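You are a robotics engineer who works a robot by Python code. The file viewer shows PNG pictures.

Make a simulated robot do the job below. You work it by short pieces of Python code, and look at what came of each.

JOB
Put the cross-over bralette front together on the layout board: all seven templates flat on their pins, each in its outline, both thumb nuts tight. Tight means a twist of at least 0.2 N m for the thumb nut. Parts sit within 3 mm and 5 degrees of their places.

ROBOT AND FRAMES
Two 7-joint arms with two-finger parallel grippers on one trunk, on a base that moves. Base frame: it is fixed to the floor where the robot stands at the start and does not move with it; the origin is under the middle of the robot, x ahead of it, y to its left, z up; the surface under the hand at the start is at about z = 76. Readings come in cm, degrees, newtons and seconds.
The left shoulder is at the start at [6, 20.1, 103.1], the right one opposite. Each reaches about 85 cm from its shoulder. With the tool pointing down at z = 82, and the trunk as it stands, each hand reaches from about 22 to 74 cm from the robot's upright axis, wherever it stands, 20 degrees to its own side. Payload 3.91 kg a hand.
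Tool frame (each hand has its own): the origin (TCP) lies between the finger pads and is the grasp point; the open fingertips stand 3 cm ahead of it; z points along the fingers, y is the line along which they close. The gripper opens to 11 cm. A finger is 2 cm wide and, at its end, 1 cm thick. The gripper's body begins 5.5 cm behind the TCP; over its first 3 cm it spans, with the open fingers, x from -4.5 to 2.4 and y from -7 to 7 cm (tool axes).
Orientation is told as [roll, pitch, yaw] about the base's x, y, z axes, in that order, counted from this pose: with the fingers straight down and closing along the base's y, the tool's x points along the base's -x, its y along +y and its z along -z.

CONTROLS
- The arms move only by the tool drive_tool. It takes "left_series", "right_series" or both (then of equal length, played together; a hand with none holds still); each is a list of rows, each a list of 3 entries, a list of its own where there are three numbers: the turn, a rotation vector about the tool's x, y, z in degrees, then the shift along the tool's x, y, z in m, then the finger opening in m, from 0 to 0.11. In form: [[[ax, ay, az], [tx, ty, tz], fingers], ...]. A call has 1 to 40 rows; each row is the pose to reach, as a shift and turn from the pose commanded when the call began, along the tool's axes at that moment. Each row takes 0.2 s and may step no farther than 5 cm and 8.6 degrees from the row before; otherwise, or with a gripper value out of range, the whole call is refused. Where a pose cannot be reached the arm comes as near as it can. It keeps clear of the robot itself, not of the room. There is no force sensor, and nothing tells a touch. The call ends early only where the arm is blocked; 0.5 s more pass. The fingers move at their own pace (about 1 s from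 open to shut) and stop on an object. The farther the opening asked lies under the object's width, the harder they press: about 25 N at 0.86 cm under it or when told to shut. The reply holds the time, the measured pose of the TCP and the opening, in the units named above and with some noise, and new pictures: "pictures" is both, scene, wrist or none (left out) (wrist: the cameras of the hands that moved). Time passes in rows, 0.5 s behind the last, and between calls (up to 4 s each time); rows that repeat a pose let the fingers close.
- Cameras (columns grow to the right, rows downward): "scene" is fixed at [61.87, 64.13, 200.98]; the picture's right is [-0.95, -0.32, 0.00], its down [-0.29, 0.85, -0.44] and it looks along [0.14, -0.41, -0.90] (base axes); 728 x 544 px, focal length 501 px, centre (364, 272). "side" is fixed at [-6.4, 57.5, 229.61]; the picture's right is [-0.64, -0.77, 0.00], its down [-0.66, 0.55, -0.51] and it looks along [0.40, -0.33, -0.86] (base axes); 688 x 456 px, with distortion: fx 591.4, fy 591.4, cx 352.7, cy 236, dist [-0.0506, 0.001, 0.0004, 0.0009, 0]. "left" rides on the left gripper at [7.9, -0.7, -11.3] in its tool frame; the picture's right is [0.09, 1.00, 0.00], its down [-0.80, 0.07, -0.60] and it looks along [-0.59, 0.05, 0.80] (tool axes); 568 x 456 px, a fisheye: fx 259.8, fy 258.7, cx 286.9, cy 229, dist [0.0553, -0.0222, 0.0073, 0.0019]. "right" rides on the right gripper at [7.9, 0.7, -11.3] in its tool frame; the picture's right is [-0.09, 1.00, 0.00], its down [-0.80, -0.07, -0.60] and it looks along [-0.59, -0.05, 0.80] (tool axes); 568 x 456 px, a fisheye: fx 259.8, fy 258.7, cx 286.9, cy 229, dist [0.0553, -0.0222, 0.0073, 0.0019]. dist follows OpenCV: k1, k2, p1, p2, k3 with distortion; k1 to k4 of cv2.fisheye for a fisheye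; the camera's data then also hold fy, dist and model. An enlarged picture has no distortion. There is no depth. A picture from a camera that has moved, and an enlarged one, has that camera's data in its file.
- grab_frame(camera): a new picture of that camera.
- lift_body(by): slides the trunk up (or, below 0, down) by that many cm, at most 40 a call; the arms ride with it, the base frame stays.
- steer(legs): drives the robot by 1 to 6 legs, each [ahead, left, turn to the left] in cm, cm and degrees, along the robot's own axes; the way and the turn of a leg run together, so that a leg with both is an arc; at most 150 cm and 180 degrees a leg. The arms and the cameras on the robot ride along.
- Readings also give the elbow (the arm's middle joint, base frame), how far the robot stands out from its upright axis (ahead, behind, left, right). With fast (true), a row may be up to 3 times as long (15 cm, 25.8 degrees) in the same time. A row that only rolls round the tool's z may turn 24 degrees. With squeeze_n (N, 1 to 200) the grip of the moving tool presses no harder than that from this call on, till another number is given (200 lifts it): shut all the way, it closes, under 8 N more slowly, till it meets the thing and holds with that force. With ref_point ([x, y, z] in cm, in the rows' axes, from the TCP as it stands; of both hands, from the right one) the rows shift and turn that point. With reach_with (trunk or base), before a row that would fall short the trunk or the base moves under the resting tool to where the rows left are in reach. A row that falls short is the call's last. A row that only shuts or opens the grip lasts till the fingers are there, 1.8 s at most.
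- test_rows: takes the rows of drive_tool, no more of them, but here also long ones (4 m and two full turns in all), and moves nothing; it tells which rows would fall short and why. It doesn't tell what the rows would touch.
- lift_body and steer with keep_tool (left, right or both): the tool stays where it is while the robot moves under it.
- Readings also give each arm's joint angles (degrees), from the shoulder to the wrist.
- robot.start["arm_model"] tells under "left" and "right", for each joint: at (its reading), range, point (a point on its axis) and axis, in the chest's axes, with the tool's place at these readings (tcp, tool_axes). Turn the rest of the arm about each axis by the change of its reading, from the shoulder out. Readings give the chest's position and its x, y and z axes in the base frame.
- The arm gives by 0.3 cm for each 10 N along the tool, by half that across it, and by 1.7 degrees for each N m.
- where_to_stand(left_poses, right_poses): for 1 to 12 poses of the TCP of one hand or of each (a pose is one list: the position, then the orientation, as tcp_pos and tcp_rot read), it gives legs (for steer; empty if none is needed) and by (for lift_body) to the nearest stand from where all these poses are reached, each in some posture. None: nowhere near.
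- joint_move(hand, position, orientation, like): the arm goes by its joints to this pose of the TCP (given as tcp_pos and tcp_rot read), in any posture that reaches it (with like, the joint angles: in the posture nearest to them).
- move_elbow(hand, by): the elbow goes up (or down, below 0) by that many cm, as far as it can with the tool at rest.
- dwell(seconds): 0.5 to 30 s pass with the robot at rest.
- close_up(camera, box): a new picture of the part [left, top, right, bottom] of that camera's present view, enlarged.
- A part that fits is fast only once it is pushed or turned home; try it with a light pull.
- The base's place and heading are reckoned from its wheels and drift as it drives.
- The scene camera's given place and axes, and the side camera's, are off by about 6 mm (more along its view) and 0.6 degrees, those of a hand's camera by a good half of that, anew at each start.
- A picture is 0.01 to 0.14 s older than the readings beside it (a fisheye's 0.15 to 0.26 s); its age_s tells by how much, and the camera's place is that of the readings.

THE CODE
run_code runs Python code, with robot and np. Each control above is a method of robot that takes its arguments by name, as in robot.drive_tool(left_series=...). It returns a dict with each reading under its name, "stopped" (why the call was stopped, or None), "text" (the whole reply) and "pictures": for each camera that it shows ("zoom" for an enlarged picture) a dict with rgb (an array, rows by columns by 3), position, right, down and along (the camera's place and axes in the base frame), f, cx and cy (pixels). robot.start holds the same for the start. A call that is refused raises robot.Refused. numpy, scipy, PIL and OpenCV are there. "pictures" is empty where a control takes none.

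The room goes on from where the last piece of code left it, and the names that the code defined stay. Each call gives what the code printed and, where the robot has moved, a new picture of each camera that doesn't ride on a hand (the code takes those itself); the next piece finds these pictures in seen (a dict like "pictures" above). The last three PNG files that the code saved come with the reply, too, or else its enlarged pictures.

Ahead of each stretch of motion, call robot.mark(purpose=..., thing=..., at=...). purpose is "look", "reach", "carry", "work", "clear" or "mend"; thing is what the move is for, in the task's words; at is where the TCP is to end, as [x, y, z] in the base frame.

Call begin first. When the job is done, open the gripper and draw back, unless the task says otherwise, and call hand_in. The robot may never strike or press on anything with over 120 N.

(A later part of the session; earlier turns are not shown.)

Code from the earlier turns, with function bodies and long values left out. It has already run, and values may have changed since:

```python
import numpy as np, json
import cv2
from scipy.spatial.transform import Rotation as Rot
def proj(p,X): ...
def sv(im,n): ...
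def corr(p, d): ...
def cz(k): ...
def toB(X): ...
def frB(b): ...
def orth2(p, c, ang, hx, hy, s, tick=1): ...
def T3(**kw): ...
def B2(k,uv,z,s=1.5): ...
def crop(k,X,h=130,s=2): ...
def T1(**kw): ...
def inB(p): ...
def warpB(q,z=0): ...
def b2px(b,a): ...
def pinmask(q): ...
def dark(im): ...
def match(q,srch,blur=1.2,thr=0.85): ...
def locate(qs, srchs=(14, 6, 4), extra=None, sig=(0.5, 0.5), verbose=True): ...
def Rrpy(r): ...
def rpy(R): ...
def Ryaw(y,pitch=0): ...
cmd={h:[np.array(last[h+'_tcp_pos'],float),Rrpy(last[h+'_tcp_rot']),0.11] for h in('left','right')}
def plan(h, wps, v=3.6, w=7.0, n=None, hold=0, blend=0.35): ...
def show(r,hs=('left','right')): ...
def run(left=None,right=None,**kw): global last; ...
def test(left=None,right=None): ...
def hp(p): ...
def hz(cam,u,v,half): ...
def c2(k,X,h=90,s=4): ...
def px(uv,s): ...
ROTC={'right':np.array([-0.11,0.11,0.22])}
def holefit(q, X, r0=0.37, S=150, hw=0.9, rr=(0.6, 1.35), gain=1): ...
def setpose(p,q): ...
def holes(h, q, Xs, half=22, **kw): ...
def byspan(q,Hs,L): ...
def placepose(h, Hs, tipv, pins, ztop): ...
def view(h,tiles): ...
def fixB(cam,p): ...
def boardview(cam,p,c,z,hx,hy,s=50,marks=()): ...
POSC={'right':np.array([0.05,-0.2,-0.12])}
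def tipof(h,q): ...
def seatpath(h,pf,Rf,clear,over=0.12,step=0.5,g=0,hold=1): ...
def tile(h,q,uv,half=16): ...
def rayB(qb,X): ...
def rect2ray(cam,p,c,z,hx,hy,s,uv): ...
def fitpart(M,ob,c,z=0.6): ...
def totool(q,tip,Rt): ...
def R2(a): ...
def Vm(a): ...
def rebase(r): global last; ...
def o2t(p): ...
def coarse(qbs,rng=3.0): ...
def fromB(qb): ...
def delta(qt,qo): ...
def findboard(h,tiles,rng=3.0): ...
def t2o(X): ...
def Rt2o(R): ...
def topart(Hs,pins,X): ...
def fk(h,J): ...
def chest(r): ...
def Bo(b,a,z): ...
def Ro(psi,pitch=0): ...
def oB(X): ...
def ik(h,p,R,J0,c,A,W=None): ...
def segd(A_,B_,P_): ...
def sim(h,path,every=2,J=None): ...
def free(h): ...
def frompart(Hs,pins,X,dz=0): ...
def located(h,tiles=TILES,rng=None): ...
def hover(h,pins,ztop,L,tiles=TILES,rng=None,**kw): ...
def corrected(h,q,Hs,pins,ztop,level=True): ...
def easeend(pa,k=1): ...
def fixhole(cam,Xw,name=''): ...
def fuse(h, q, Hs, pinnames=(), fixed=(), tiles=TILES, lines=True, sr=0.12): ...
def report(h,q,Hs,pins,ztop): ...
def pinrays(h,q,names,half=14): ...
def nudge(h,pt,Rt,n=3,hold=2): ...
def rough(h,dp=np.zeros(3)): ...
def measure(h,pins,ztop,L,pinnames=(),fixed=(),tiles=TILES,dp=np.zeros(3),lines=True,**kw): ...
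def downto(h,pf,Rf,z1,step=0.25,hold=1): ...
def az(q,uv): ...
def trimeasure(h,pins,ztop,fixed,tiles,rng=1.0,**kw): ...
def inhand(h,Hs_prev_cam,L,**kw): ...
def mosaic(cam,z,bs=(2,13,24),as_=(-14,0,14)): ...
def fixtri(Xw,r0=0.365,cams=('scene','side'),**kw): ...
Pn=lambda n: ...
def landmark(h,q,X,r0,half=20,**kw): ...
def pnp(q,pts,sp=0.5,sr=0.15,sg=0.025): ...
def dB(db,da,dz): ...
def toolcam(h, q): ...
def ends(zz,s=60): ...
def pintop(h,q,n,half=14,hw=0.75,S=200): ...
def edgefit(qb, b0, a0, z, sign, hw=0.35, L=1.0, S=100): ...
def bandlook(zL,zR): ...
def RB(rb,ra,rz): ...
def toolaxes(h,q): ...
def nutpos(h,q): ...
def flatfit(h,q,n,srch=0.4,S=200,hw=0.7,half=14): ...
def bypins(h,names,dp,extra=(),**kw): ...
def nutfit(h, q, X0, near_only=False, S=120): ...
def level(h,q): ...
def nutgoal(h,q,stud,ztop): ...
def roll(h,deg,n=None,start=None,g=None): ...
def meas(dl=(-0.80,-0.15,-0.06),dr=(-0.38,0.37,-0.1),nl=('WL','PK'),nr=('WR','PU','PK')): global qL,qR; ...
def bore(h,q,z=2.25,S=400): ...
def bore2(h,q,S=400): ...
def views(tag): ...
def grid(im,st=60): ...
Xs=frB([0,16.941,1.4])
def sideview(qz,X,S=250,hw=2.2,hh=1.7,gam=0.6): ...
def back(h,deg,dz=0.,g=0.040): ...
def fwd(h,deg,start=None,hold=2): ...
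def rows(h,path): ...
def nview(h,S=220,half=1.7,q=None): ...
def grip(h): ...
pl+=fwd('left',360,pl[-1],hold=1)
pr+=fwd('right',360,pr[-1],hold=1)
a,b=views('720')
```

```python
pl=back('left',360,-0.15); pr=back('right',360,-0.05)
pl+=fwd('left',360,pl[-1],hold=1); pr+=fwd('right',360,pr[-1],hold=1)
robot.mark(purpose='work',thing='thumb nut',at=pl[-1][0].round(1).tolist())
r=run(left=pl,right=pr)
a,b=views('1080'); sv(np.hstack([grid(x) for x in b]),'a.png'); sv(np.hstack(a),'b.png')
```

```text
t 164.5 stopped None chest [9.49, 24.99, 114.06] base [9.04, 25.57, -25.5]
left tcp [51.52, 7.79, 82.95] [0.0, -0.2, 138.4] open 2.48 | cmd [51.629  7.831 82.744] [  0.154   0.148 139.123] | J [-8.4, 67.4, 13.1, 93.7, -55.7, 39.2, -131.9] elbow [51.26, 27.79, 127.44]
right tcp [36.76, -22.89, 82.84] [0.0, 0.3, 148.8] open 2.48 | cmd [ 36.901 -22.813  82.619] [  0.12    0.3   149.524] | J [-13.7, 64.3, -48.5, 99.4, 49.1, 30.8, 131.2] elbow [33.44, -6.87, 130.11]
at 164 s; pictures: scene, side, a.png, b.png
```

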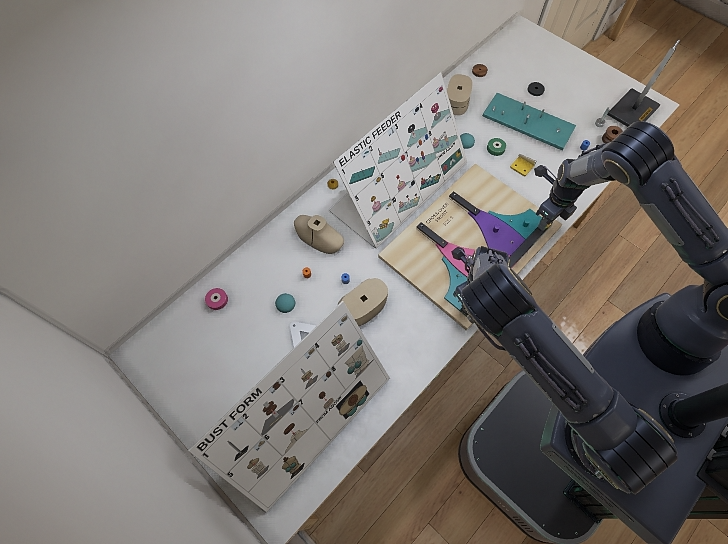

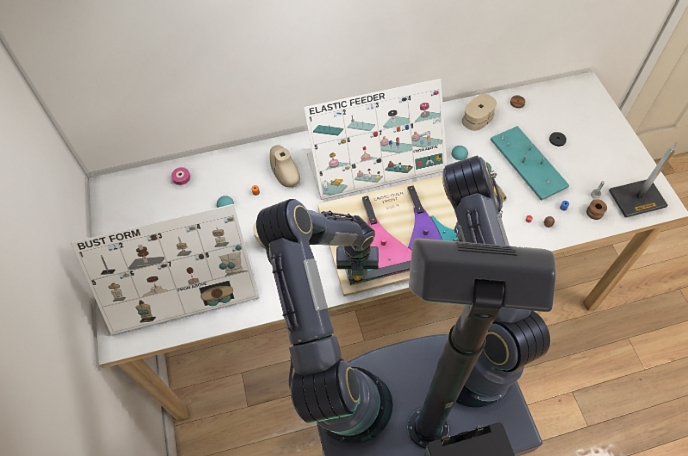

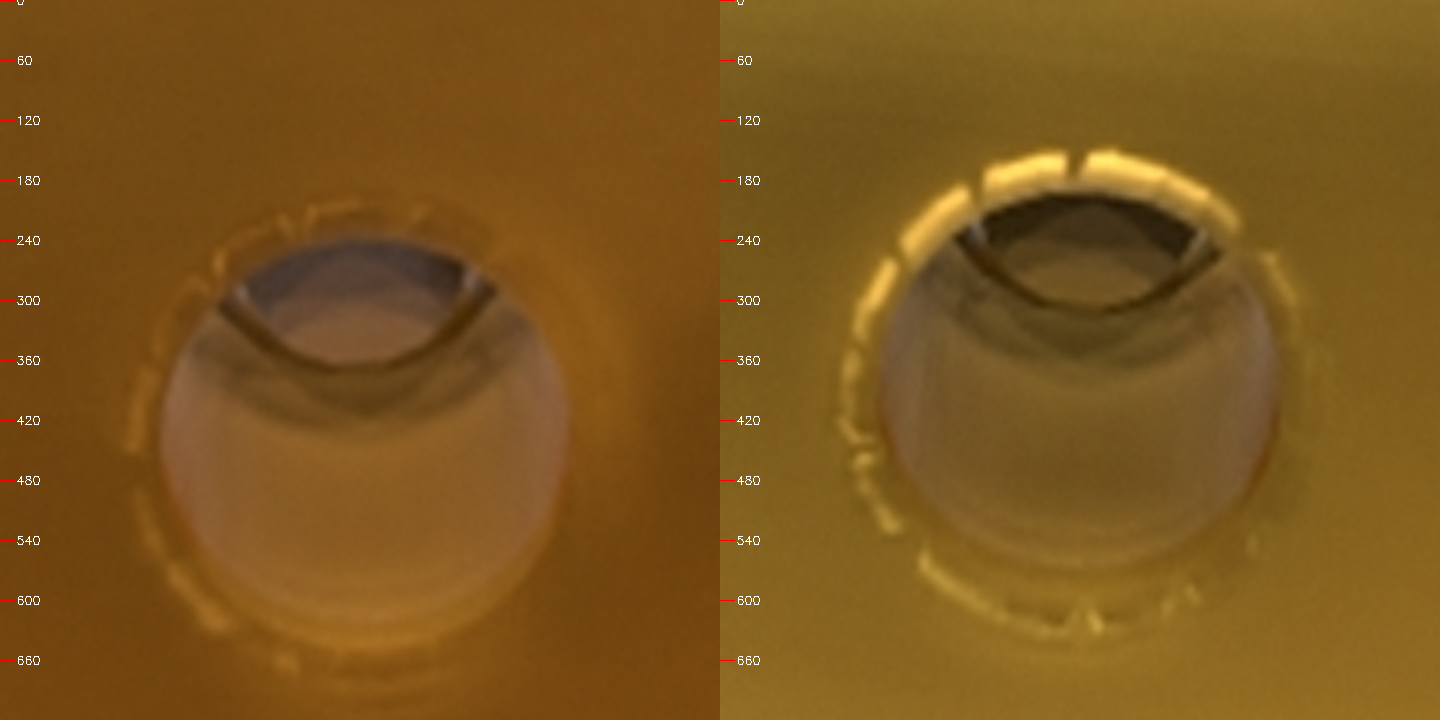

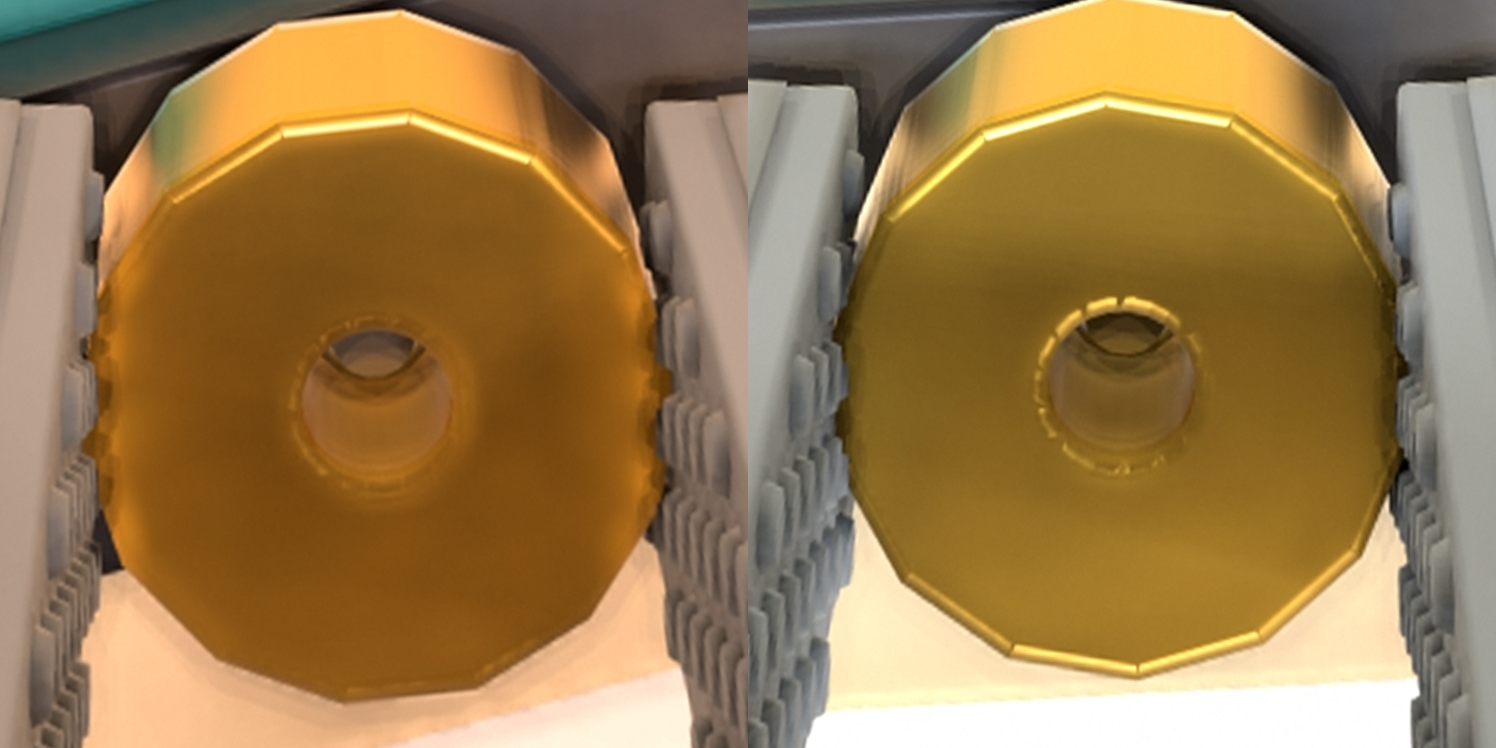

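```python
pl=back('left',360,-0.05); pr=back('right',360,-0.08)
pl+=fwd('left',154.3,pl[-1],hold=1); pr+=fwd('right',154.3,pr[-1],hold=1)
robot.mark(purpose='work',thing='thumb nut',at=pl[-1][0].round(1).tolist())
r=run(left=pl,right=pr)
a,b=views('1234'); sv(np.hstack([grid(x) for x in b]),'a.png'); sv(np.hstack(a),'b.png')
z1=hz('right',548,272,18); qz=o2t(corr(z1,np.r_[POSC['right'],ROTC['right']])); qz['position']=qz['position']+np.array([-0.37,0.43,-0.1])
sv(grid(sideview(qz,Xs+[0,0,0.6],300),50),'c.png')
```

```text
t 172.0 stopped None chest [9.41, 25.02, 114.02] base [9.04, 25.57, -25.5]
left tcp [51.82, 7.71, 82.94] [0.0, -0.2, -15.7] open 2.48 | cmd [51.629  7.831 82.694] [ -0.203  -0.066 -15.177] | J [-38.0, 70.8, -26.9, 93.8, 15.9, 27.5, 21.6] elbow [39.7, 16.55, 131.18]
right tcp [36.89, -22.82, 82.9] [-0.2, -0.6, -5.2] open 2.48 | cmd [ 36.901 -22.813  82.539] [-0.238 -0.218 -4.776] | J [13.3, 51.7, -8.8, 99.2, -29.1, 24.9, -12.9] elbow [23.86, -18.4, 131.76]
elevation 20.76811822139769
at 172 s; pictures: scene, side, a.png, b.png, c.png
```

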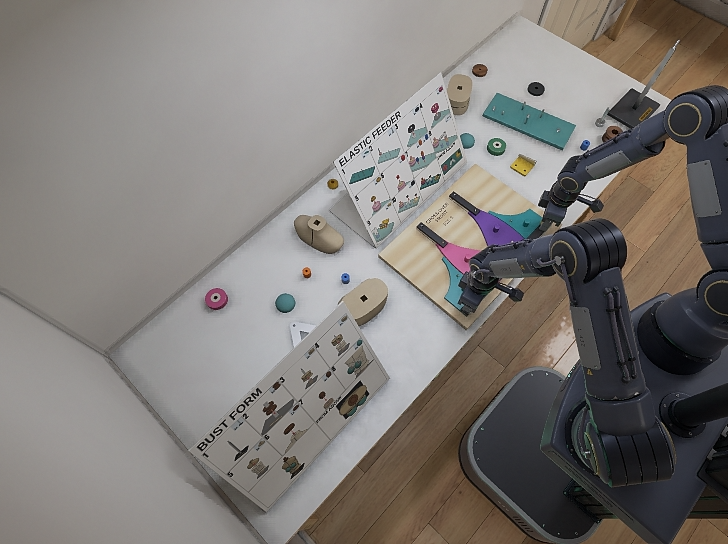

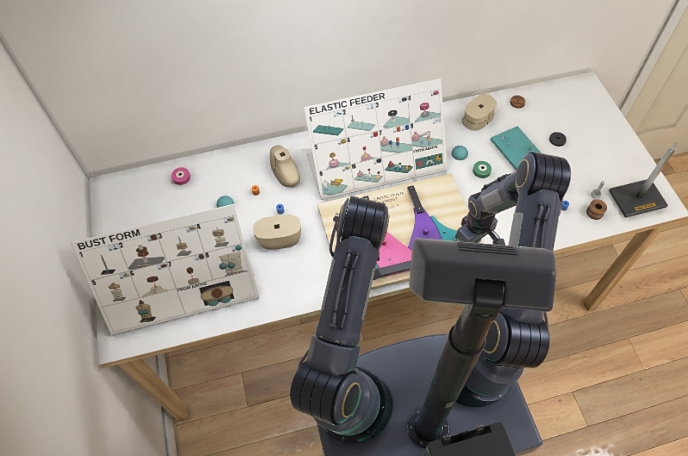

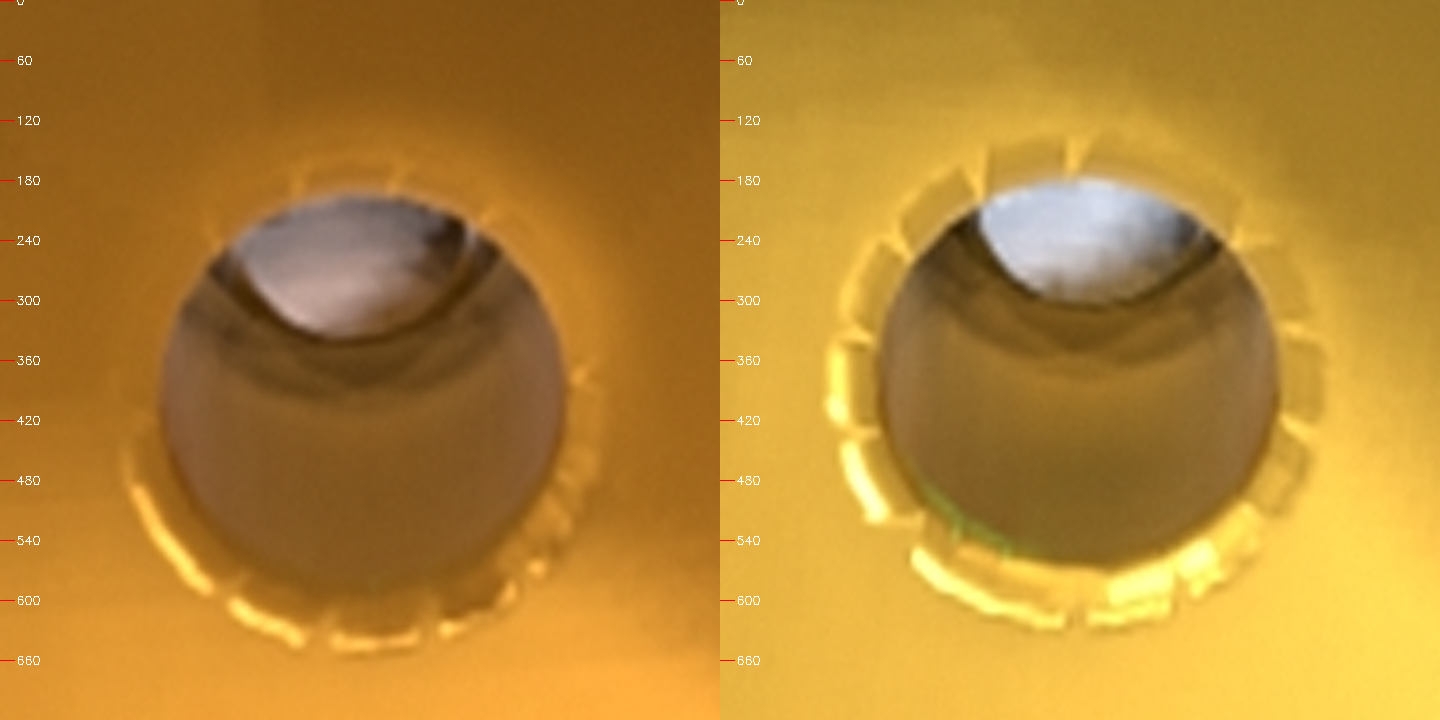

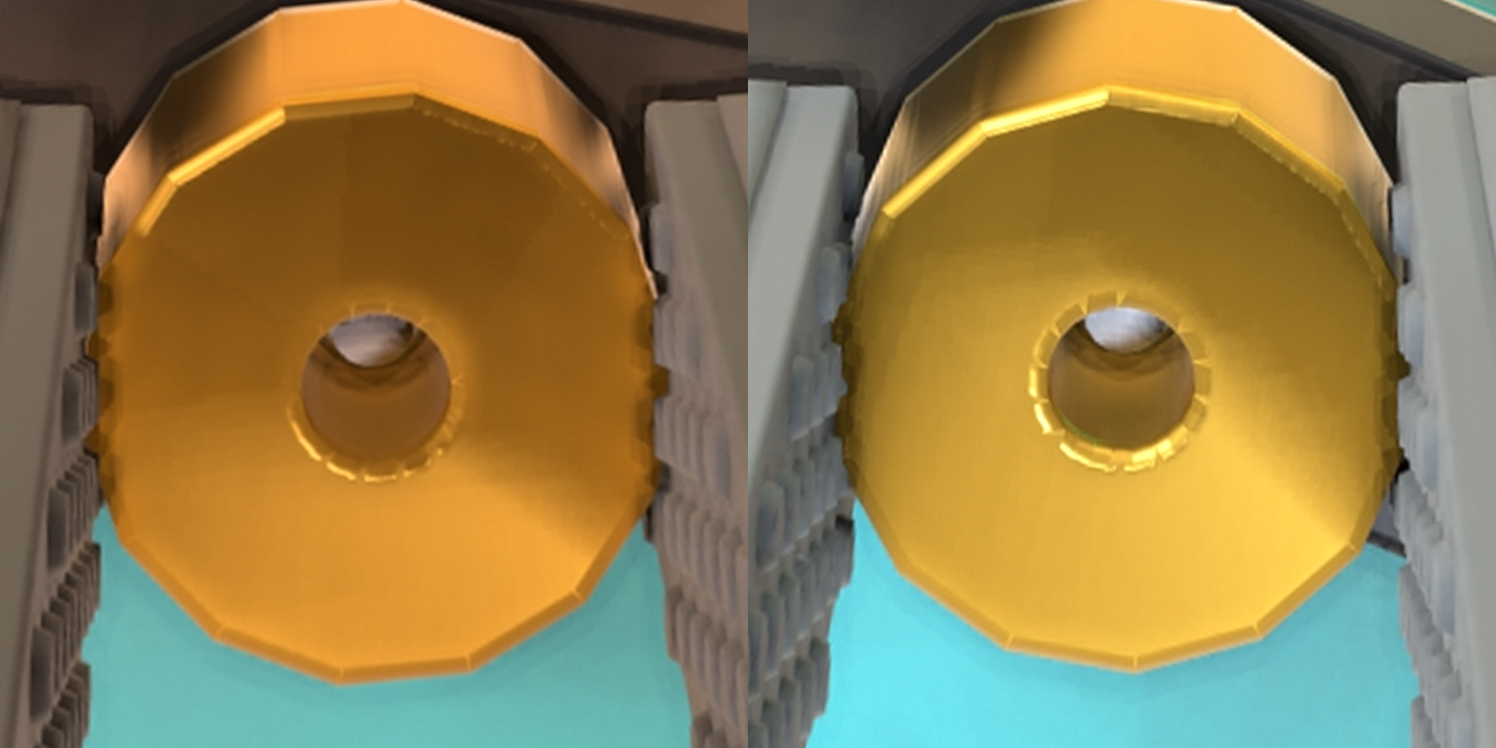

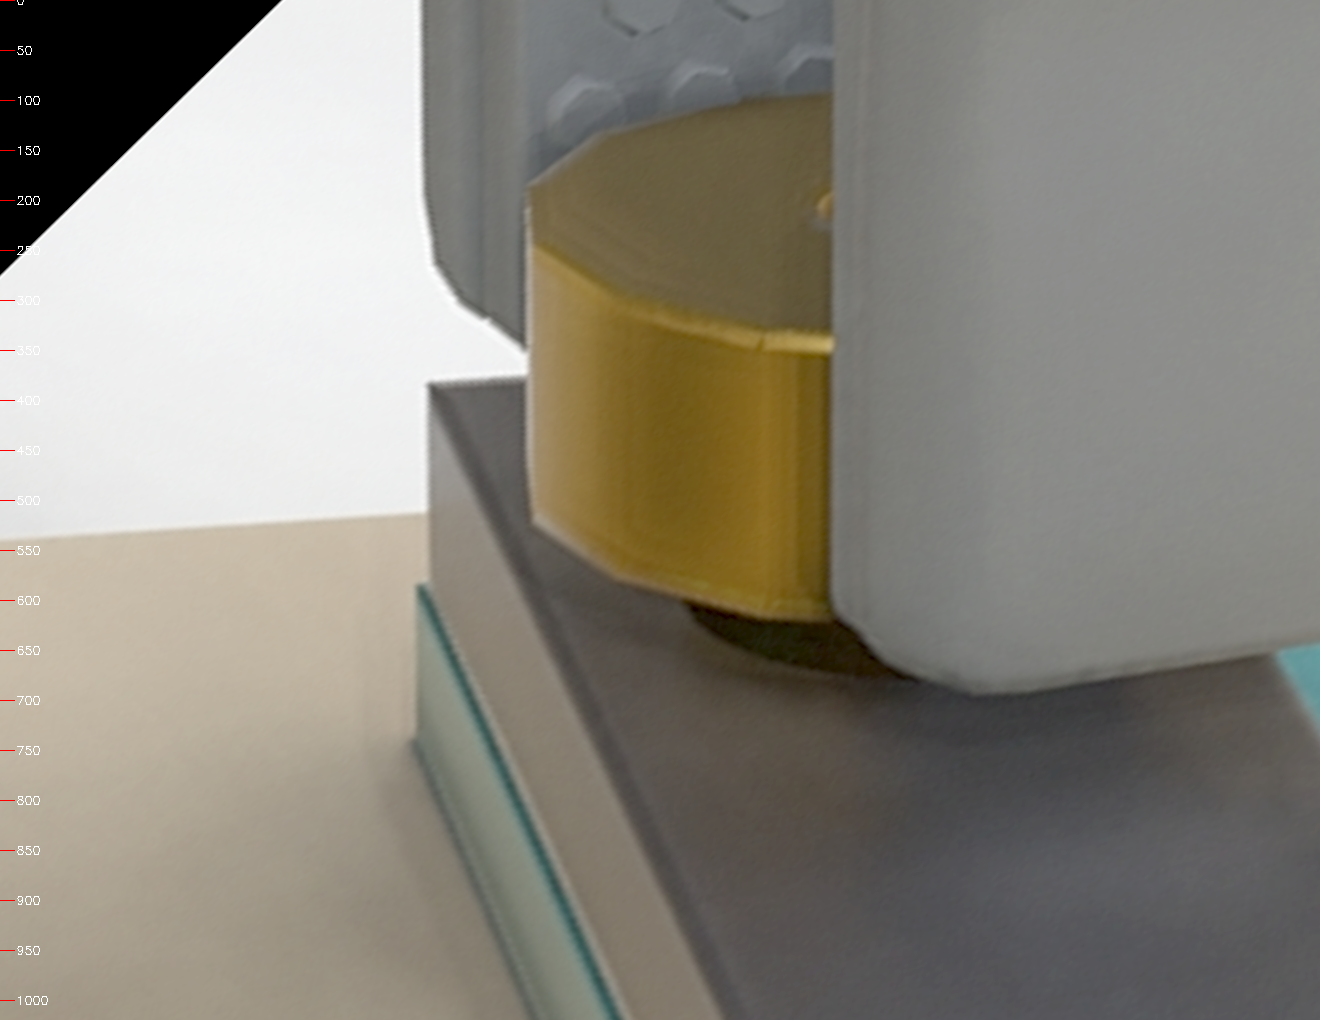

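```python
pl=fwd('left',205.7,hold=1); pr=fwd('right',205.7,hold=1)
r=run(left=pl,right=pr)
a,b=views('1440'); sv(np.hstack([grid(x) for x in b]),'a.png'); sv(np.hstack(a),'b.png')
```

```text
t 174.4 stopped None chest [9.52, 25.02, 113.93] base [9.04, 25.57, -25.5]
left tcp [51.53, 7.71, 82.97] [0.1, -0.2, 138.8] open 2.48 | cmd [51.629  7.831 82.694] [  0.154   0.148 139.123] | J [-8.4, 67.4, 13.1, 93.8, -55.7, 39.2, -131.5] elbow [50.9, 27.63, 127.81]
right tcp [36.74, -22.85, 82.82] [-0.1, 0.4, 149.5] open 2.48 | cmd [ 36.901 -22.813  82.539] [  0.12    0.3   149.524] | J [-13.4, 64.3, -48.2, 99.3, 48.8, 30.7, 130.7] elbow [33.22, -6.82, 130.54]
at 174 s; pictures: scene, side, a.png, b.png
```

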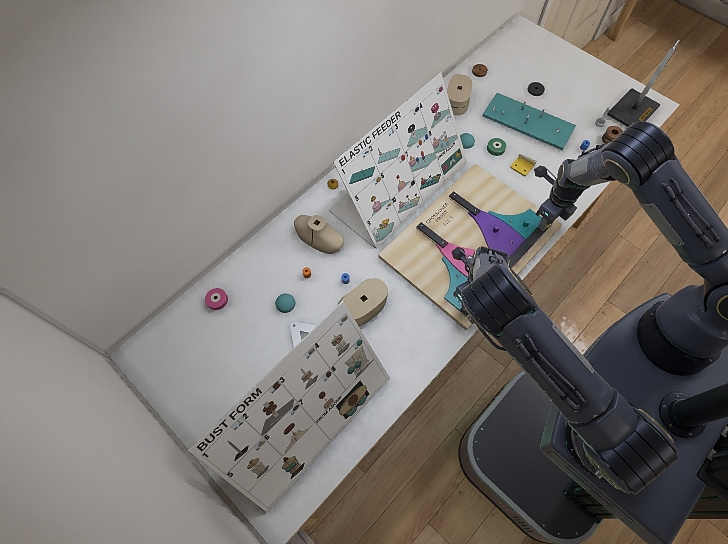

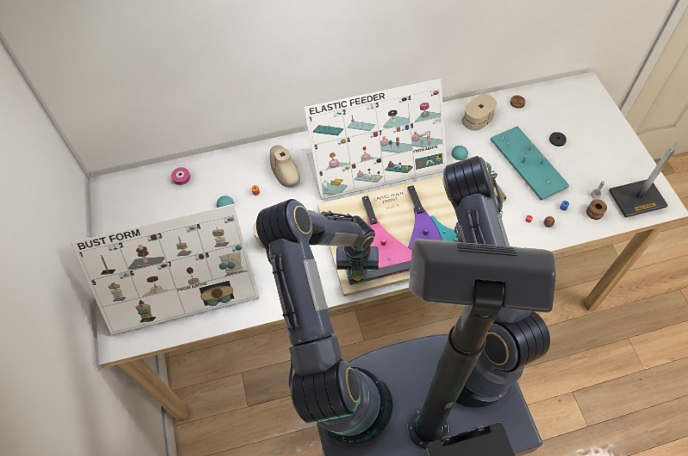

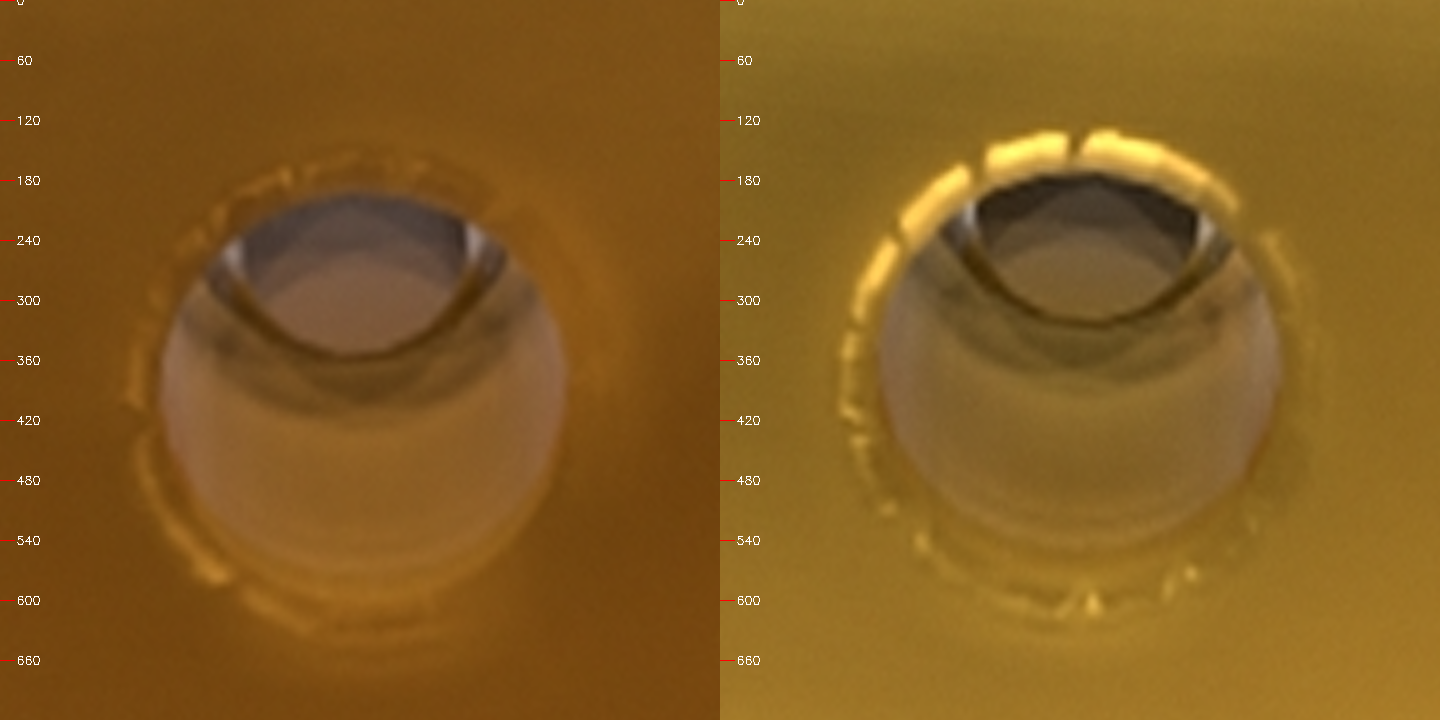

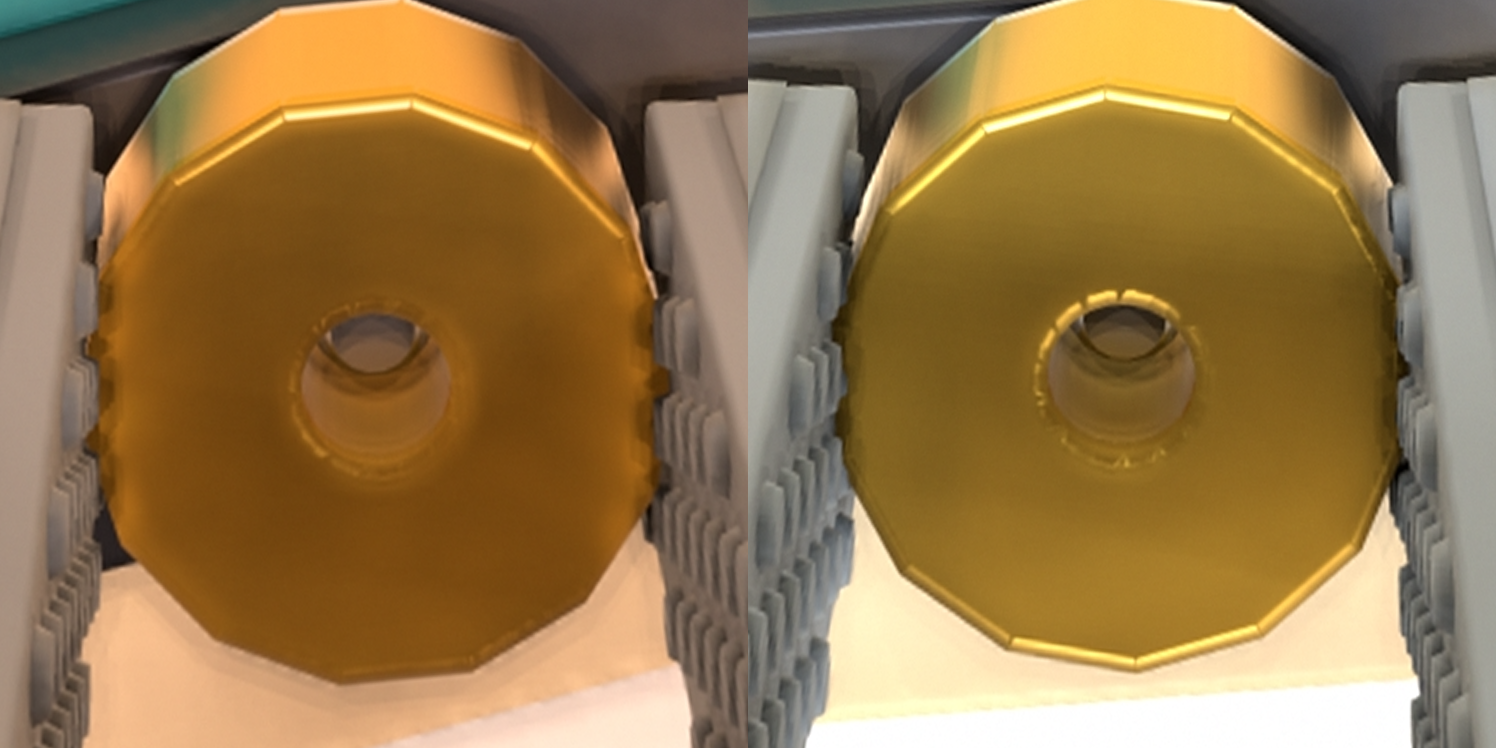

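```python
pl=back('left',360,0.0); pr=back('right',360,-0.03)
pl+=fwd('left',141.4,pl[-1],hold=1); pr+=fwd('right',141.4,pr[-1],hold=1)
robot.mark(purpose='work',thing='thumb nut',at=pl[-1][0].round(1).tolist())
r=run(left=pl,right=pr)
a,b=views('1581'); sv(np.hstack([grid(x) for x in b]),'a.png'); sv(np.hstack(a),'b.png')
def sideL(S=300):
    q0=rough('right',np.array([-0.37,0.43,-0.1])); u,v=proj(q0,Xs+[0,0,0.6])[0]; z=tile('right',q0,(u,v),20); print(u,v); return grid(sideview(z,Xs+[0,0,0.6],S,hw=2.8),50)
sv(sideL(250),'c.png')
```

```text
t 181.7 stopped None chest [9.38, 25.09, 114.14] base [9.03, 25.57, -25.5]
left tcp [51.48, 7.82, 82.95] [-0.2, 0.2, -2.1] open 2.59 | cmd [51.629  7.831 82.694] [-0.213 -0.019 -2.278] | J [-39.2, 71.7, -29.0, 93.8, 21.3, 28.2, 30.8] elbow [39.04, 16.22, 131.02]
right tcp [36.59, -22.91, 82.62] [0.1, -0.4, 8.3] open 2.59 | cmd [ 36.901 -22.813  82.509] [-0.281 -0.16   8.124] | J [16.5, 51.8, -4.9, 98.9, -34.7, 26.4, -22.5] elbow [22.62, -19.46, 131.17]
507.388241966824 313.5332383121154
elevation 19.78632517170284
at 182 s; pictures: scene, side, a.png, b.png, c.png
```

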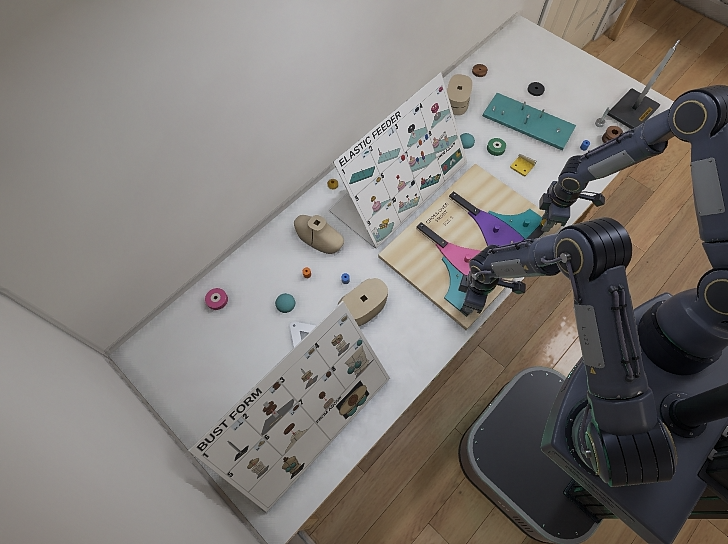

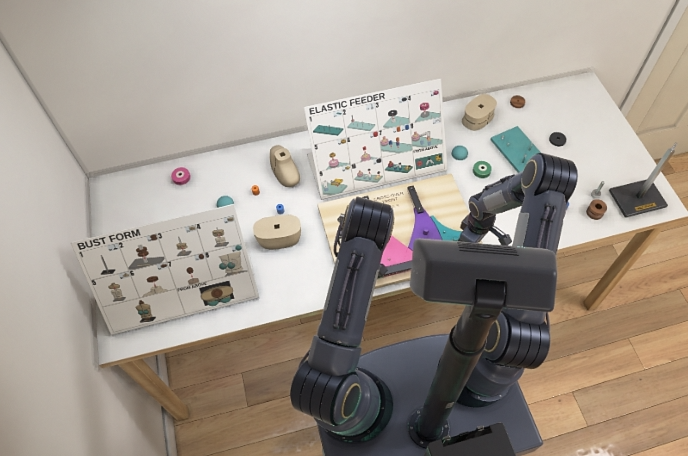

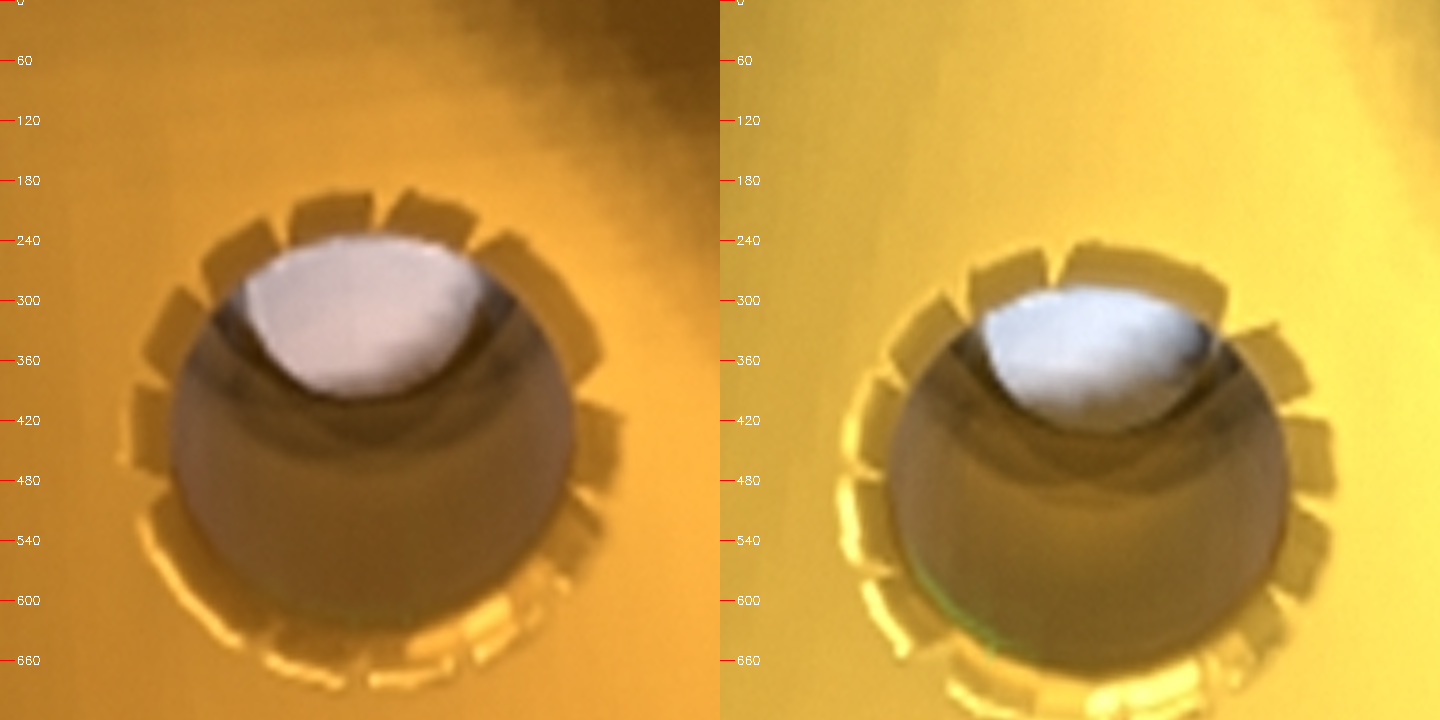

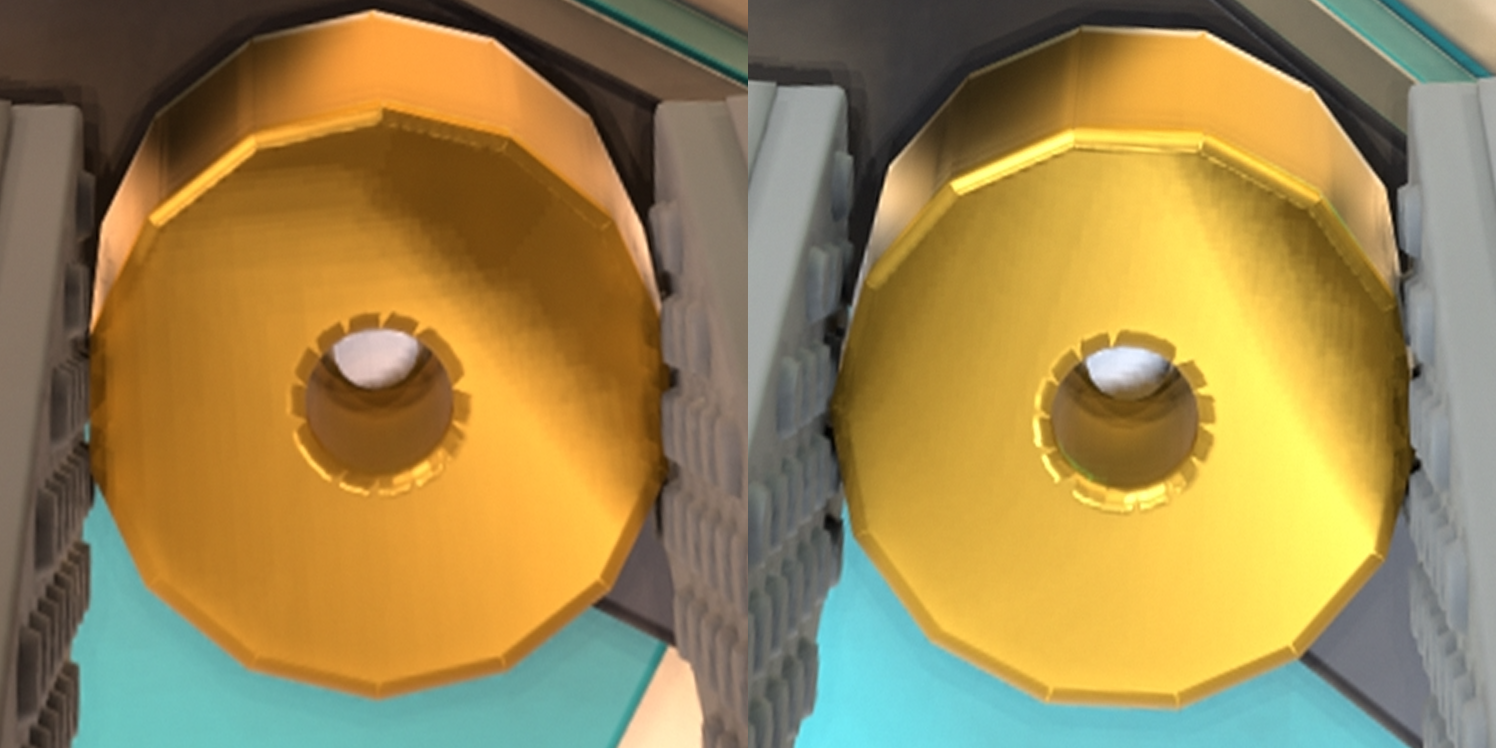

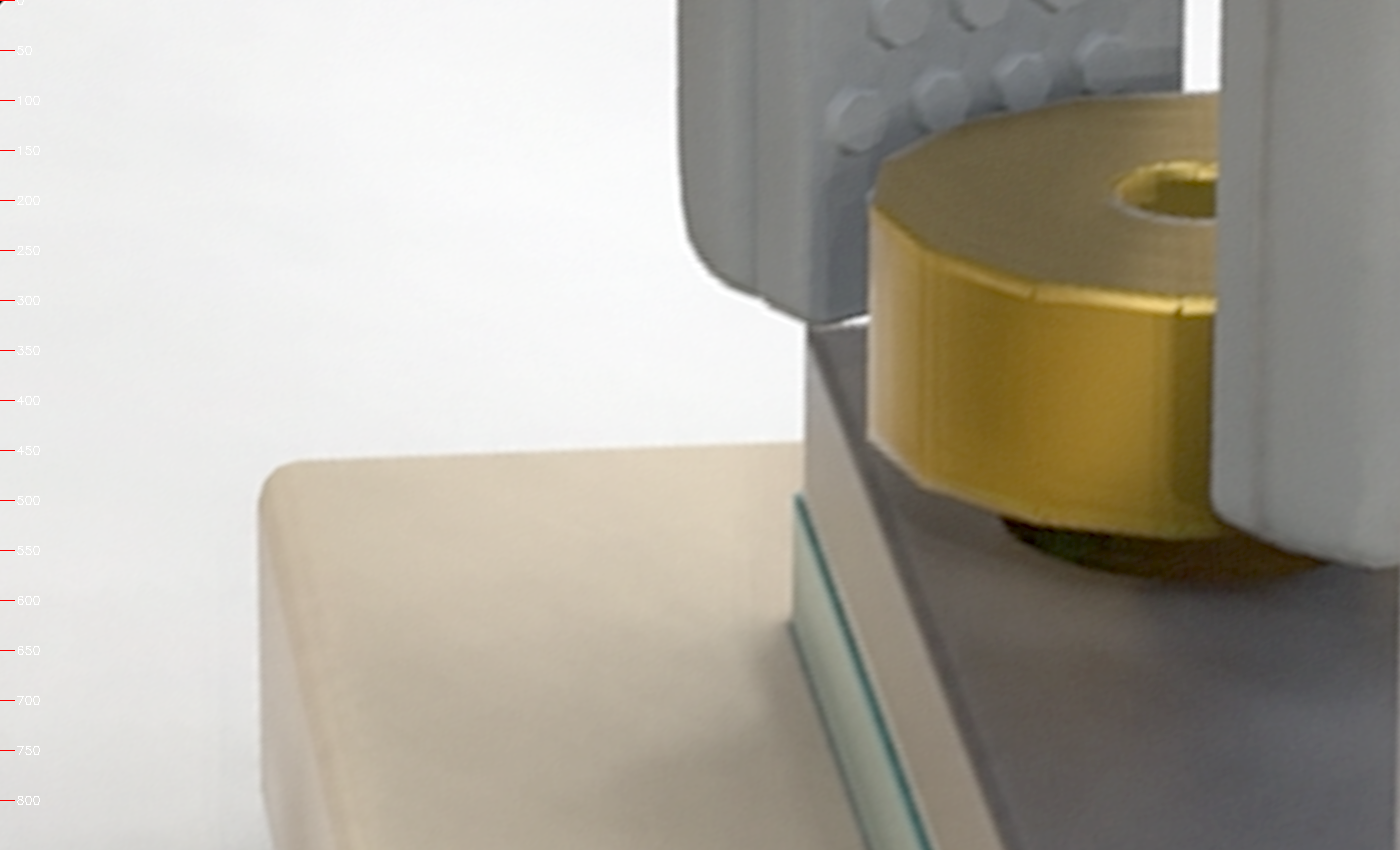

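```python
def slow(h,deg,n,hold=2):
    p,R,g=cmd[h]; w=np.ones(n); w[0]=w[-1]=0.6; xs=list(np.cumsum(w)/w.sum()*deg)+[deg]*hold
    return [(p.copy(),R@Rot.from_euler('z',x,degrees=True).as_matrix(),g) for x in xs]
pl=slow('left',32,4); pr=slow('right',32,4)
r=run(left=pl,right=pr)
a,b=views('1613'); sv(np.hstack([grid(x) for x in b]),'a.png'); sv(np.hstack(a),'b.png')
for h in('left','right'):
    ys=[]
    for k in range(8):
        p=robot.grab_frame(camera=h)['pictures'][h]; ys.append(np.degrees(np.arctan2(p['right'][1],p['right'][0])))
    print(h,np.round(ys,2))
```

```text
t 183.0 stopped None chest [9.36, 25.11, 114.15] base [9.04, 25.57, -25.5]
left tcp [51.52, 7.83, 82.98] [-0.1, -0.2, -34.1] open 2.53 | cmd [51.629  7.831 82.694] [ -0.17   -0.129 -34.277] | J [-35.2, 69.8, -23.3, 93.8, 8.3, 26.8, 8.9] elbow [40.9, 17.73, 131.46]
right tcp [36.71, -22.9, 82.83] [0.1, -0.2, -23.6] open 2.56 | cmd [ 36.901 -22.813  82.509] [ -0.154  -0.284 -23.876] | J [11.3, 52.3, -11.9, 98.9, -23.3, 24.4, 0.7] elbow [24.5, -17.93, 131.72]
left [60.93 60.93 60.93 60.93 60.93 60.93 60.93 60.93]
right [61.45 61.45 61.45 61.45 61.45 61.45 61.45 61.45]
at 183 s; pictures: scene, side, a.png, b.png
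```

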